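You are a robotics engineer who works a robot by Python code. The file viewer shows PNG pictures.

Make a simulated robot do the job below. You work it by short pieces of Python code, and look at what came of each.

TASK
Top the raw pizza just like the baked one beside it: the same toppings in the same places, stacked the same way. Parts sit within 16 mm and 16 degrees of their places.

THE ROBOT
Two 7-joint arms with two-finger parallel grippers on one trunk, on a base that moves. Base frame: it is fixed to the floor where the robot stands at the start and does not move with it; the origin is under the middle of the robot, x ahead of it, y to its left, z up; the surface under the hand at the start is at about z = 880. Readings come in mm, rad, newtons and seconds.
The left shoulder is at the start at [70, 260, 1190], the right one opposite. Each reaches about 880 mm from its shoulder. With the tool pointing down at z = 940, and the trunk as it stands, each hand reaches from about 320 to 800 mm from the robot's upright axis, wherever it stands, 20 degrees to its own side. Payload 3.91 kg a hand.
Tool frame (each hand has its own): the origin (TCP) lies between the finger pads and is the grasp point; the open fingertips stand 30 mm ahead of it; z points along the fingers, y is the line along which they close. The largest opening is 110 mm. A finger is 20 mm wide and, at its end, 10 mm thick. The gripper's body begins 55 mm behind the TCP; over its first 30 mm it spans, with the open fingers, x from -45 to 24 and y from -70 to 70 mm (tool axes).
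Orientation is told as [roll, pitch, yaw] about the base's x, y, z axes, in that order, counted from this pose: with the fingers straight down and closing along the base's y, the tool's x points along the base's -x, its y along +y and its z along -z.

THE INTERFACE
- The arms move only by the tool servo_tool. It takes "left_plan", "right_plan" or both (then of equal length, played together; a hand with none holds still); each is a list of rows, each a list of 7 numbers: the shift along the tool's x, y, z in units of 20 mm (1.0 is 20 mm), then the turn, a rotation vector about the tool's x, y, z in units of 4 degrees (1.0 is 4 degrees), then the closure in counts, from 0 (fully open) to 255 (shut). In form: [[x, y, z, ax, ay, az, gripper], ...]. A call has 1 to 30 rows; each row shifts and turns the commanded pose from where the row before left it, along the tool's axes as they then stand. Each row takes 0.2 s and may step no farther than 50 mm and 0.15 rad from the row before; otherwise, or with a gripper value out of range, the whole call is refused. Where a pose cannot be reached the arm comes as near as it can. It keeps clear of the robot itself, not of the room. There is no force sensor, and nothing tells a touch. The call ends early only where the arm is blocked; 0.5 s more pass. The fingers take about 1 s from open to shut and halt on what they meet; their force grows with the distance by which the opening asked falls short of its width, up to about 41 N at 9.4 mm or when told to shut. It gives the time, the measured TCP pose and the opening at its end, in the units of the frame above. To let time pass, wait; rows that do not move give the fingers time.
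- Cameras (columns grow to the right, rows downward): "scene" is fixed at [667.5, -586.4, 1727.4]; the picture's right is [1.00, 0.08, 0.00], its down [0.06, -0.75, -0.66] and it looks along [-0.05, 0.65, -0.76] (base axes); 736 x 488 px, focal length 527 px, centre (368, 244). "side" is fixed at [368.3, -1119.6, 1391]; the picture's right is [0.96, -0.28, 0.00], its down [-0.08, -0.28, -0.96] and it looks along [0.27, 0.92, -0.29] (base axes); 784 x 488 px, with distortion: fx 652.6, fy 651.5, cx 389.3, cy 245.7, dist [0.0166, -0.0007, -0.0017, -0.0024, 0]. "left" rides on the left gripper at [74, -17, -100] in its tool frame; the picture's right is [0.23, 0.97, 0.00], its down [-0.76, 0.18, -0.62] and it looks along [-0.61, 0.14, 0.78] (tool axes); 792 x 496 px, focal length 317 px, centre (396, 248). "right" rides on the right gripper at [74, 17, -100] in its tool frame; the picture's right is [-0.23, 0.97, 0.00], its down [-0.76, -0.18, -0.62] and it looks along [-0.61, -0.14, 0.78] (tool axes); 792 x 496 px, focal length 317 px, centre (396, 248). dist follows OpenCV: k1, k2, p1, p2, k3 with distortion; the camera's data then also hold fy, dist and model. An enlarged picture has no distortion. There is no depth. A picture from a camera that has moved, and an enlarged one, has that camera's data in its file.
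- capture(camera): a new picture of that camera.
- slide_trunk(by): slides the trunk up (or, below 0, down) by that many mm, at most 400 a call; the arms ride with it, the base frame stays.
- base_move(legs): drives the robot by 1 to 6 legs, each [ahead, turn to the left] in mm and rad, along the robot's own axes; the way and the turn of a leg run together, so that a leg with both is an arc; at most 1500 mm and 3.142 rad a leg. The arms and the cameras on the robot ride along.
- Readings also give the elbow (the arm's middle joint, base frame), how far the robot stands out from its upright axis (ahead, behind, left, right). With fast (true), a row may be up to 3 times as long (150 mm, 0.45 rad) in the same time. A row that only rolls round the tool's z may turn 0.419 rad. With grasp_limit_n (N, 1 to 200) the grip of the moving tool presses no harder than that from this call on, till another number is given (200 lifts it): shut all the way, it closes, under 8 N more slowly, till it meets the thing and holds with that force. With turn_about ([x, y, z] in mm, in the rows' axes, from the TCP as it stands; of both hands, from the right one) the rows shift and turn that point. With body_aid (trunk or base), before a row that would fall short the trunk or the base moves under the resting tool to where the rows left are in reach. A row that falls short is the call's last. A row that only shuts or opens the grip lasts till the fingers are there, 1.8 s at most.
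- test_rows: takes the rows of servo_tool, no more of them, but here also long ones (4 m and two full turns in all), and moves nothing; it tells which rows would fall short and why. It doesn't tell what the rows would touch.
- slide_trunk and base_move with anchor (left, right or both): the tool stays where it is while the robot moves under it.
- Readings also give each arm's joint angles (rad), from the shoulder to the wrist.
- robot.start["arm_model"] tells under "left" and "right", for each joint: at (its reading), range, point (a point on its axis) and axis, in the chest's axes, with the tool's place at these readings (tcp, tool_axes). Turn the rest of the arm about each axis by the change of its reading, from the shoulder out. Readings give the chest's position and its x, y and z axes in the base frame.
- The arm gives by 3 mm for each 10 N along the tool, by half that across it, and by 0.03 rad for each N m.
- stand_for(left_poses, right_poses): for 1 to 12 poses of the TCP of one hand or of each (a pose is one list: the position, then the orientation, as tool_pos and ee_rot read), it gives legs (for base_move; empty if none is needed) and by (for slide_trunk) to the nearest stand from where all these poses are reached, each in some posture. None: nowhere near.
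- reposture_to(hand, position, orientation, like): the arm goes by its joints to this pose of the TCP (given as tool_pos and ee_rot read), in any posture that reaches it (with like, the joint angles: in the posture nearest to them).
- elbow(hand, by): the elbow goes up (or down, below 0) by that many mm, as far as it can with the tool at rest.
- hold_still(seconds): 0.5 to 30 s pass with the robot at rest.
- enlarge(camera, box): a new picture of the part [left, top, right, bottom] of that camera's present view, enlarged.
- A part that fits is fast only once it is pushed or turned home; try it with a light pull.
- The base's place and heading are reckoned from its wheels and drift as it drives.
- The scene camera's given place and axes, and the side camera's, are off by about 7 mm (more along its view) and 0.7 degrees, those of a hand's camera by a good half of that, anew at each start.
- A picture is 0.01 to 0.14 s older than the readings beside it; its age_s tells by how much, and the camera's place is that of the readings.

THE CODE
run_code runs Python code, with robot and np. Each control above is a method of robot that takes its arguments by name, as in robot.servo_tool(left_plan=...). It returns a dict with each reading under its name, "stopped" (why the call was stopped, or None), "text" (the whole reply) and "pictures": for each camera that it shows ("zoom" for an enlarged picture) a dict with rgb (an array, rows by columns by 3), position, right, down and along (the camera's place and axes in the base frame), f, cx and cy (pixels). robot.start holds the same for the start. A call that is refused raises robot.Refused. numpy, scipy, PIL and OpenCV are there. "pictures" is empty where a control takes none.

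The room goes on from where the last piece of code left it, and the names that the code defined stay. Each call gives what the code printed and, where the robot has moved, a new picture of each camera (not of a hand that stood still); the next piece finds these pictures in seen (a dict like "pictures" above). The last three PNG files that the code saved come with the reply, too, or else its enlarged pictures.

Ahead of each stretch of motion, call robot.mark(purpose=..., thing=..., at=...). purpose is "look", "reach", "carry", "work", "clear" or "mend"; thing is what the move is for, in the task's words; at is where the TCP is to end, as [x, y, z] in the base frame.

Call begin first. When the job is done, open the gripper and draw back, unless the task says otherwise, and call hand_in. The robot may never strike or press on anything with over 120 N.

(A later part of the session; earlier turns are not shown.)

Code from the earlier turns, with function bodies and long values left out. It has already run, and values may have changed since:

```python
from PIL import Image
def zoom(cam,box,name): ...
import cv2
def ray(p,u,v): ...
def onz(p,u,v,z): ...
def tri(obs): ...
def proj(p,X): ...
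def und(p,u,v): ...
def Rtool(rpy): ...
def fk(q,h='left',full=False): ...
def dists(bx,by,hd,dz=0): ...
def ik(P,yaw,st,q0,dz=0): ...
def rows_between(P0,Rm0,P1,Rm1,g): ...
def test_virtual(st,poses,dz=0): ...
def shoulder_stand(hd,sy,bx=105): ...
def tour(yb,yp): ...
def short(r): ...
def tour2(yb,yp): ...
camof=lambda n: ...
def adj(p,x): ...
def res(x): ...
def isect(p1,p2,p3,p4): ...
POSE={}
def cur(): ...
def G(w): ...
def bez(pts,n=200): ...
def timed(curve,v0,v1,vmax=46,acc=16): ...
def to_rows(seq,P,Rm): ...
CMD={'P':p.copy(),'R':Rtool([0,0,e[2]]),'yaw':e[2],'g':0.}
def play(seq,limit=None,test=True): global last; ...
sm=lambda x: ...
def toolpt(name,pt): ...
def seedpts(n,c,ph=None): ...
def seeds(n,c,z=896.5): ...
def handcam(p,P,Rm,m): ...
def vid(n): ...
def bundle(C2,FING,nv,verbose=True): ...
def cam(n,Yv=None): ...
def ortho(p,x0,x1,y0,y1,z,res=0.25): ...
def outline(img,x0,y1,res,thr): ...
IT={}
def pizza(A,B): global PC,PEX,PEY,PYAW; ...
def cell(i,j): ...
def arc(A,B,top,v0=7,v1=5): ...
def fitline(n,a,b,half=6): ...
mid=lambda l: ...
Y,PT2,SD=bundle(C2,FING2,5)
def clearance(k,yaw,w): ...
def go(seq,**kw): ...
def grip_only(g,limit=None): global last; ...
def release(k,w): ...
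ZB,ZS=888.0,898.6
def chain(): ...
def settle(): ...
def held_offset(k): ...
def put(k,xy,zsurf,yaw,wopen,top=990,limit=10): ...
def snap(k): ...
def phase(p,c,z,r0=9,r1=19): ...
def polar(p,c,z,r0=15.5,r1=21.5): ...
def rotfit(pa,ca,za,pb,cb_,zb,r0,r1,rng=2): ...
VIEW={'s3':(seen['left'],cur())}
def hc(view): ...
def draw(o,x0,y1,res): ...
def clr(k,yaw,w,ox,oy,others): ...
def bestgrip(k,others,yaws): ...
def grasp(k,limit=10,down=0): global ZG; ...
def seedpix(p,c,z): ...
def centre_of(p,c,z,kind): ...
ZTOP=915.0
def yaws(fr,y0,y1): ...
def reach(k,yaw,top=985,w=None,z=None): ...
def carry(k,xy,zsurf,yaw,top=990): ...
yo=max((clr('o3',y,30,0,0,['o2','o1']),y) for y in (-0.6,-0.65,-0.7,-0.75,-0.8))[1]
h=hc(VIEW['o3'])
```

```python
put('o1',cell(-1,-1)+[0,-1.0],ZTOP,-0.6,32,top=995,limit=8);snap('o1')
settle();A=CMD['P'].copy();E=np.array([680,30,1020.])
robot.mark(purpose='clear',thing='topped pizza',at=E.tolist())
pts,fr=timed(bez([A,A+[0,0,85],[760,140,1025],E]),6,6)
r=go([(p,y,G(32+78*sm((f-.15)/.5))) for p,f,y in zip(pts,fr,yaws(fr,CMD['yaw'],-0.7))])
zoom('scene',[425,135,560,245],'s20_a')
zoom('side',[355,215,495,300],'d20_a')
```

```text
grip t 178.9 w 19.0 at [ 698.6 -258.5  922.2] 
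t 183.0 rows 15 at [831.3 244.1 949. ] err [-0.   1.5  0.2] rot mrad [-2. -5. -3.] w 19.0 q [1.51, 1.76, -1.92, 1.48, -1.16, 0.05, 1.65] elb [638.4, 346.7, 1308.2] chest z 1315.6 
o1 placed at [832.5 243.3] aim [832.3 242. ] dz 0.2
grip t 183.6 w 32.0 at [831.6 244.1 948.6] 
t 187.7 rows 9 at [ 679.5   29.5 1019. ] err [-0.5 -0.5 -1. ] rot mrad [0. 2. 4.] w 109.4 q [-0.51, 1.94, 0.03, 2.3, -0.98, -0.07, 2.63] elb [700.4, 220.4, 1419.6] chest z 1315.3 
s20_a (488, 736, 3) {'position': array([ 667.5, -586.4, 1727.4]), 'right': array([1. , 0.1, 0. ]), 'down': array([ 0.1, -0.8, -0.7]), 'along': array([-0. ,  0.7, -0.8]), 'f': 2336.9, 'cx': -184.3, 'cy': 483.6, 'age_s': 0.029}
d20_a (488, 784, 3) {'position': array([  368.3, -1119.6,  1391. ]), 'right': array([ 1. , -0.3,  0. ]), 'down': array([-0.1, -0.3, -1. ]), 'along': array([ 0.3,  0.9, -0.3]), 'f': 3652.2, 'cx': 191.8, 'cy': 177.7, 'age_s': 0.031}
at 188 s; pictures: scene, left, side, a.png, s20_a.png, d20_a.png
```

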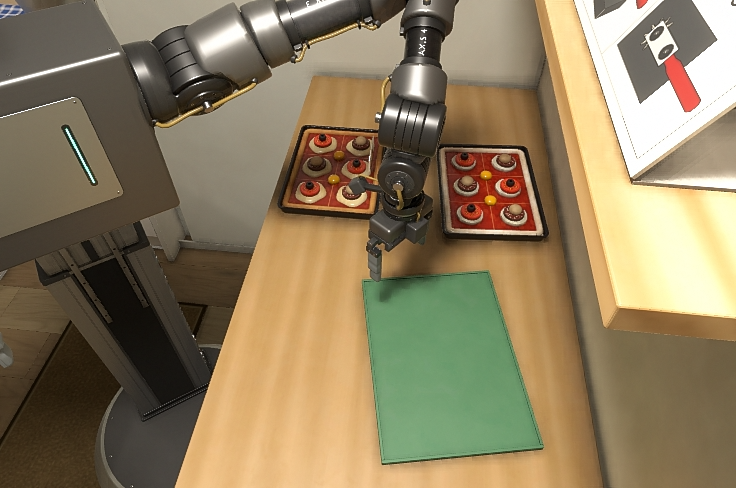

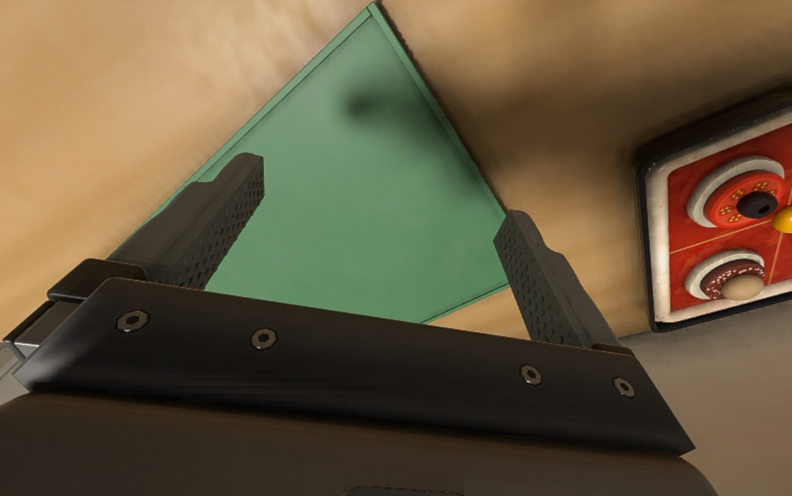

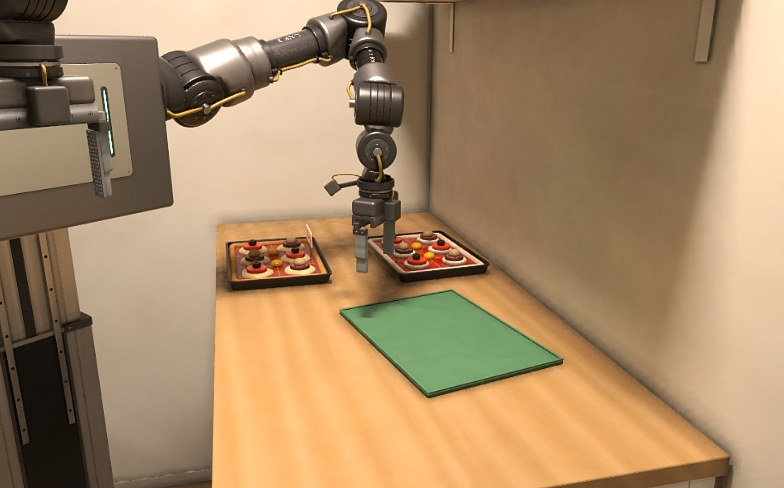

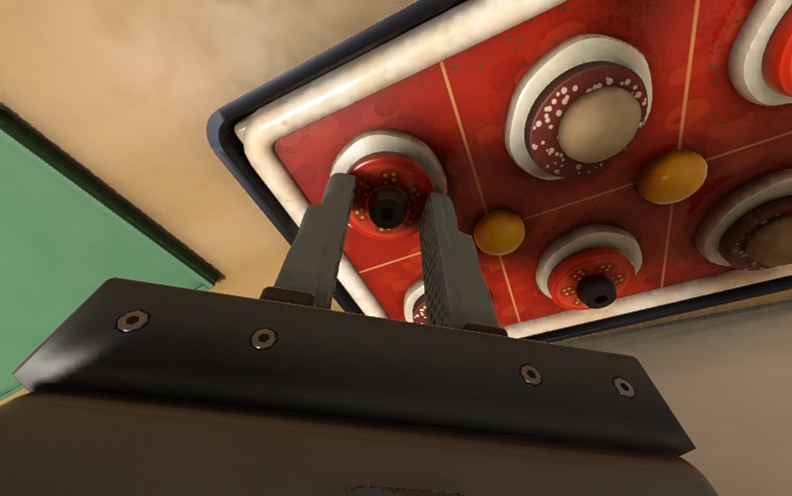

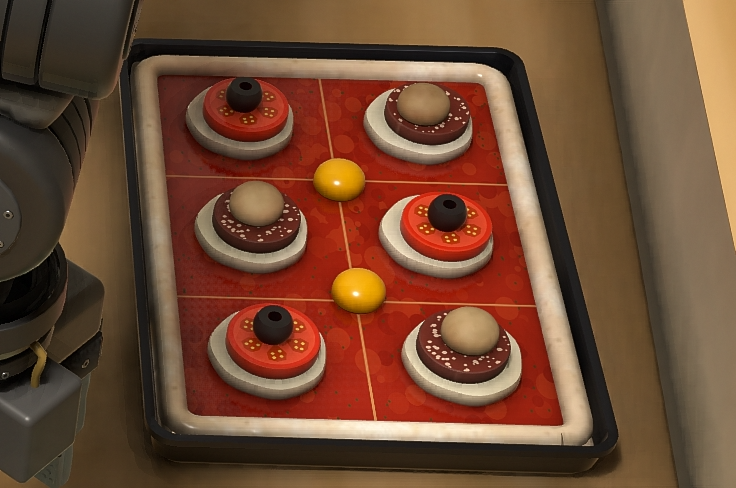

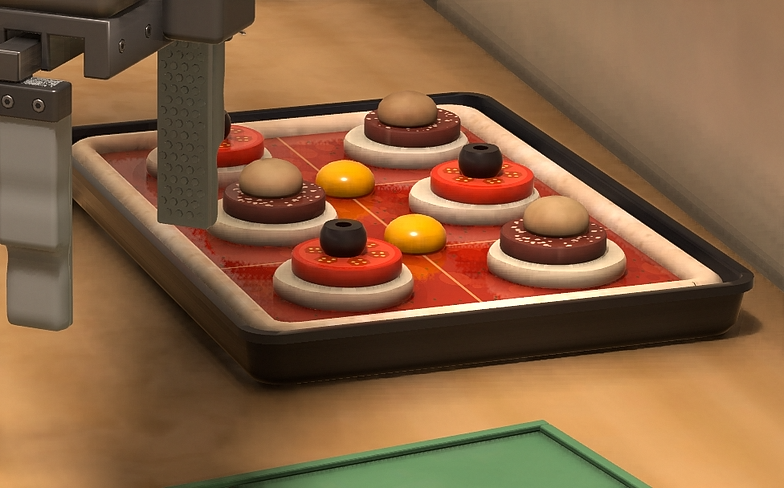

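```python
cs=cam('s20_a')
tops={'olive far left':((244.5,86),927.2,cell(-1,1)),'olive mid right':((447.5,203),927.2,cell(1,0)),'olive near left':((273.5,315),927.2,cell(-1,-1)),
'mush far right':((424,104),920.8,cell(1,1)),'mush mid left':((257,204),920.8,cell(-1,0)),'mush near right':((470,331),920.8,cell(1,-1)),
'yellow far':((339.5,180),904.5,PC+PEY*43.7),'yellow near':((358.5,290.5),904.5,PC-PEY*43.7)}
for k,(uv,z,aim) in tops.items(): d=onz(cs,*uv,z)[:2]-aim;print(k,d,round(float(np.linalg.norm(d)),1))
zoom('scene',[260,115,410,225],'s20_b')
def view(p,c,yaw,z):
    o=ortho(p,c[0]-130,c[0]+130,c[1]-170,c[1]+170,z,.5);M=cv2.getRotationMatrix2D((260,340),-np.degrees(yaw),1);o=cv2.warpAffine(o,M,(520,680))
    for i in (-1,1):
        for j in (-1,0,1): cv2.circle(o,(int(260+96*i),int(340-174.6*j)),45,(0,255,255),1)
    return o
bc=(PT2['by_near']+PT2['by_far'])/2
Image.fromarray(np.hstack([view(cam('s_baked'),bc,np.radians(-2.0),bc[2]+8.3),view(cs,PC,PYAW,915)])).save('a.png')
a=robot.start['pictures']['scene']['rgb'].astype(float);b=seen['scene']['rgb'].astype(float)
for n,(x0,y0,x1,y1) in {'baked tray':(275,120,345,220),'raw tray':(500,140,552,245),'board':(470,430,550,465)}.items():
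    print(n,'shift px',np.round(cv2.phaseCorrelate(a[y0:y1,x0:x1].mean(2),b[y0:y1,x0:x1].mean(2))[0],2))
```

```text
olive far left [-2.  -0.3] 2.0
olive mid right [-1.6 -1.8] 2.4
olive near left [-1.4  0.1] 1.4
mush far right [-1.2 -3.1] 3.4
mush mid left [-1.4  0.2] 1.5
mush near right [-0.9 -0.2] 0.9
yellow far [-0.2 -4.3] 4.3
yellow near [ 0.5 -0.7] 0.9
s20_b (488, 736, 3) {'position': array([ 667.5, -586.4, 1727.4]), 'right': array([1. , 0.1, 0. ]), 'down': array([ 0.1, -0.8, -0.7]), 'along': array([-0. ,  0.7, -0.8]), 'f': 2336.9, 'cx': 514.4, 'cy': 572.3, 'age_s': 0.029}
baked tray shift px [ 0.1 -0.1]
raw tray shift px [-0.1 -0.1]
board shift px [-0.1  0.1]
at 188 s; pictures: s20_b.png, a.png
```

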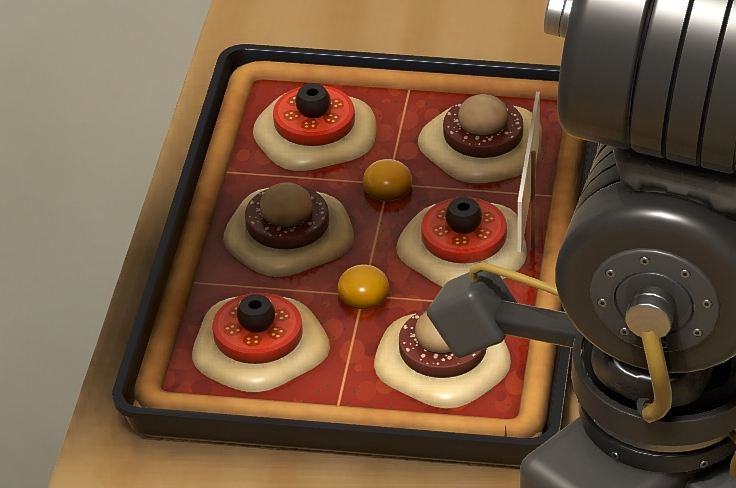

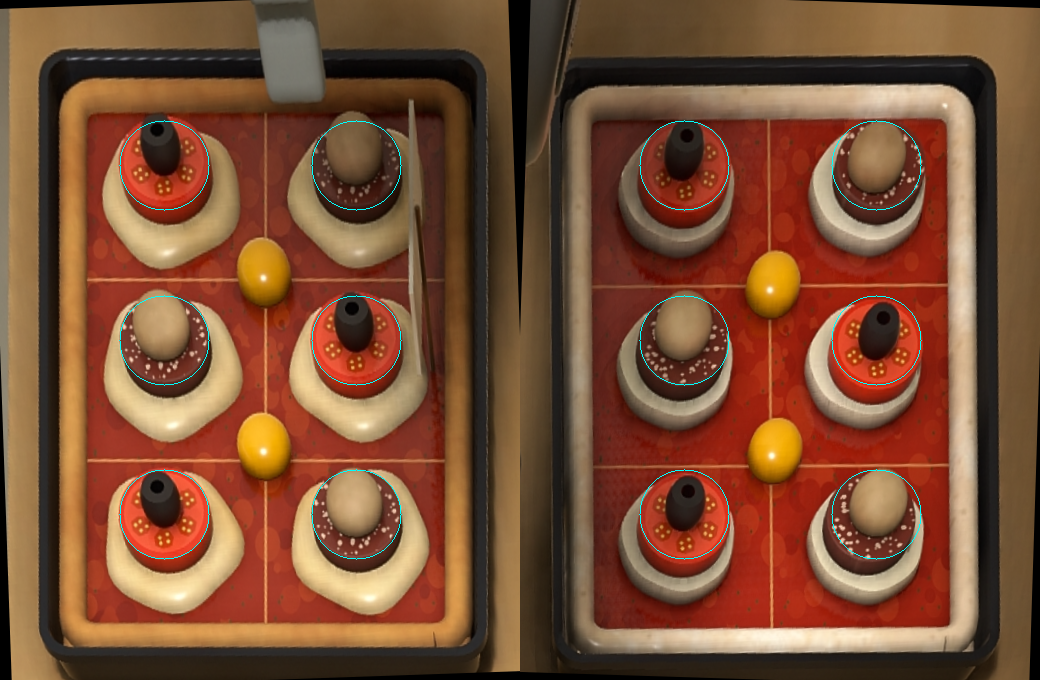

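Request:
hand_in()

```text
Handed in.
```

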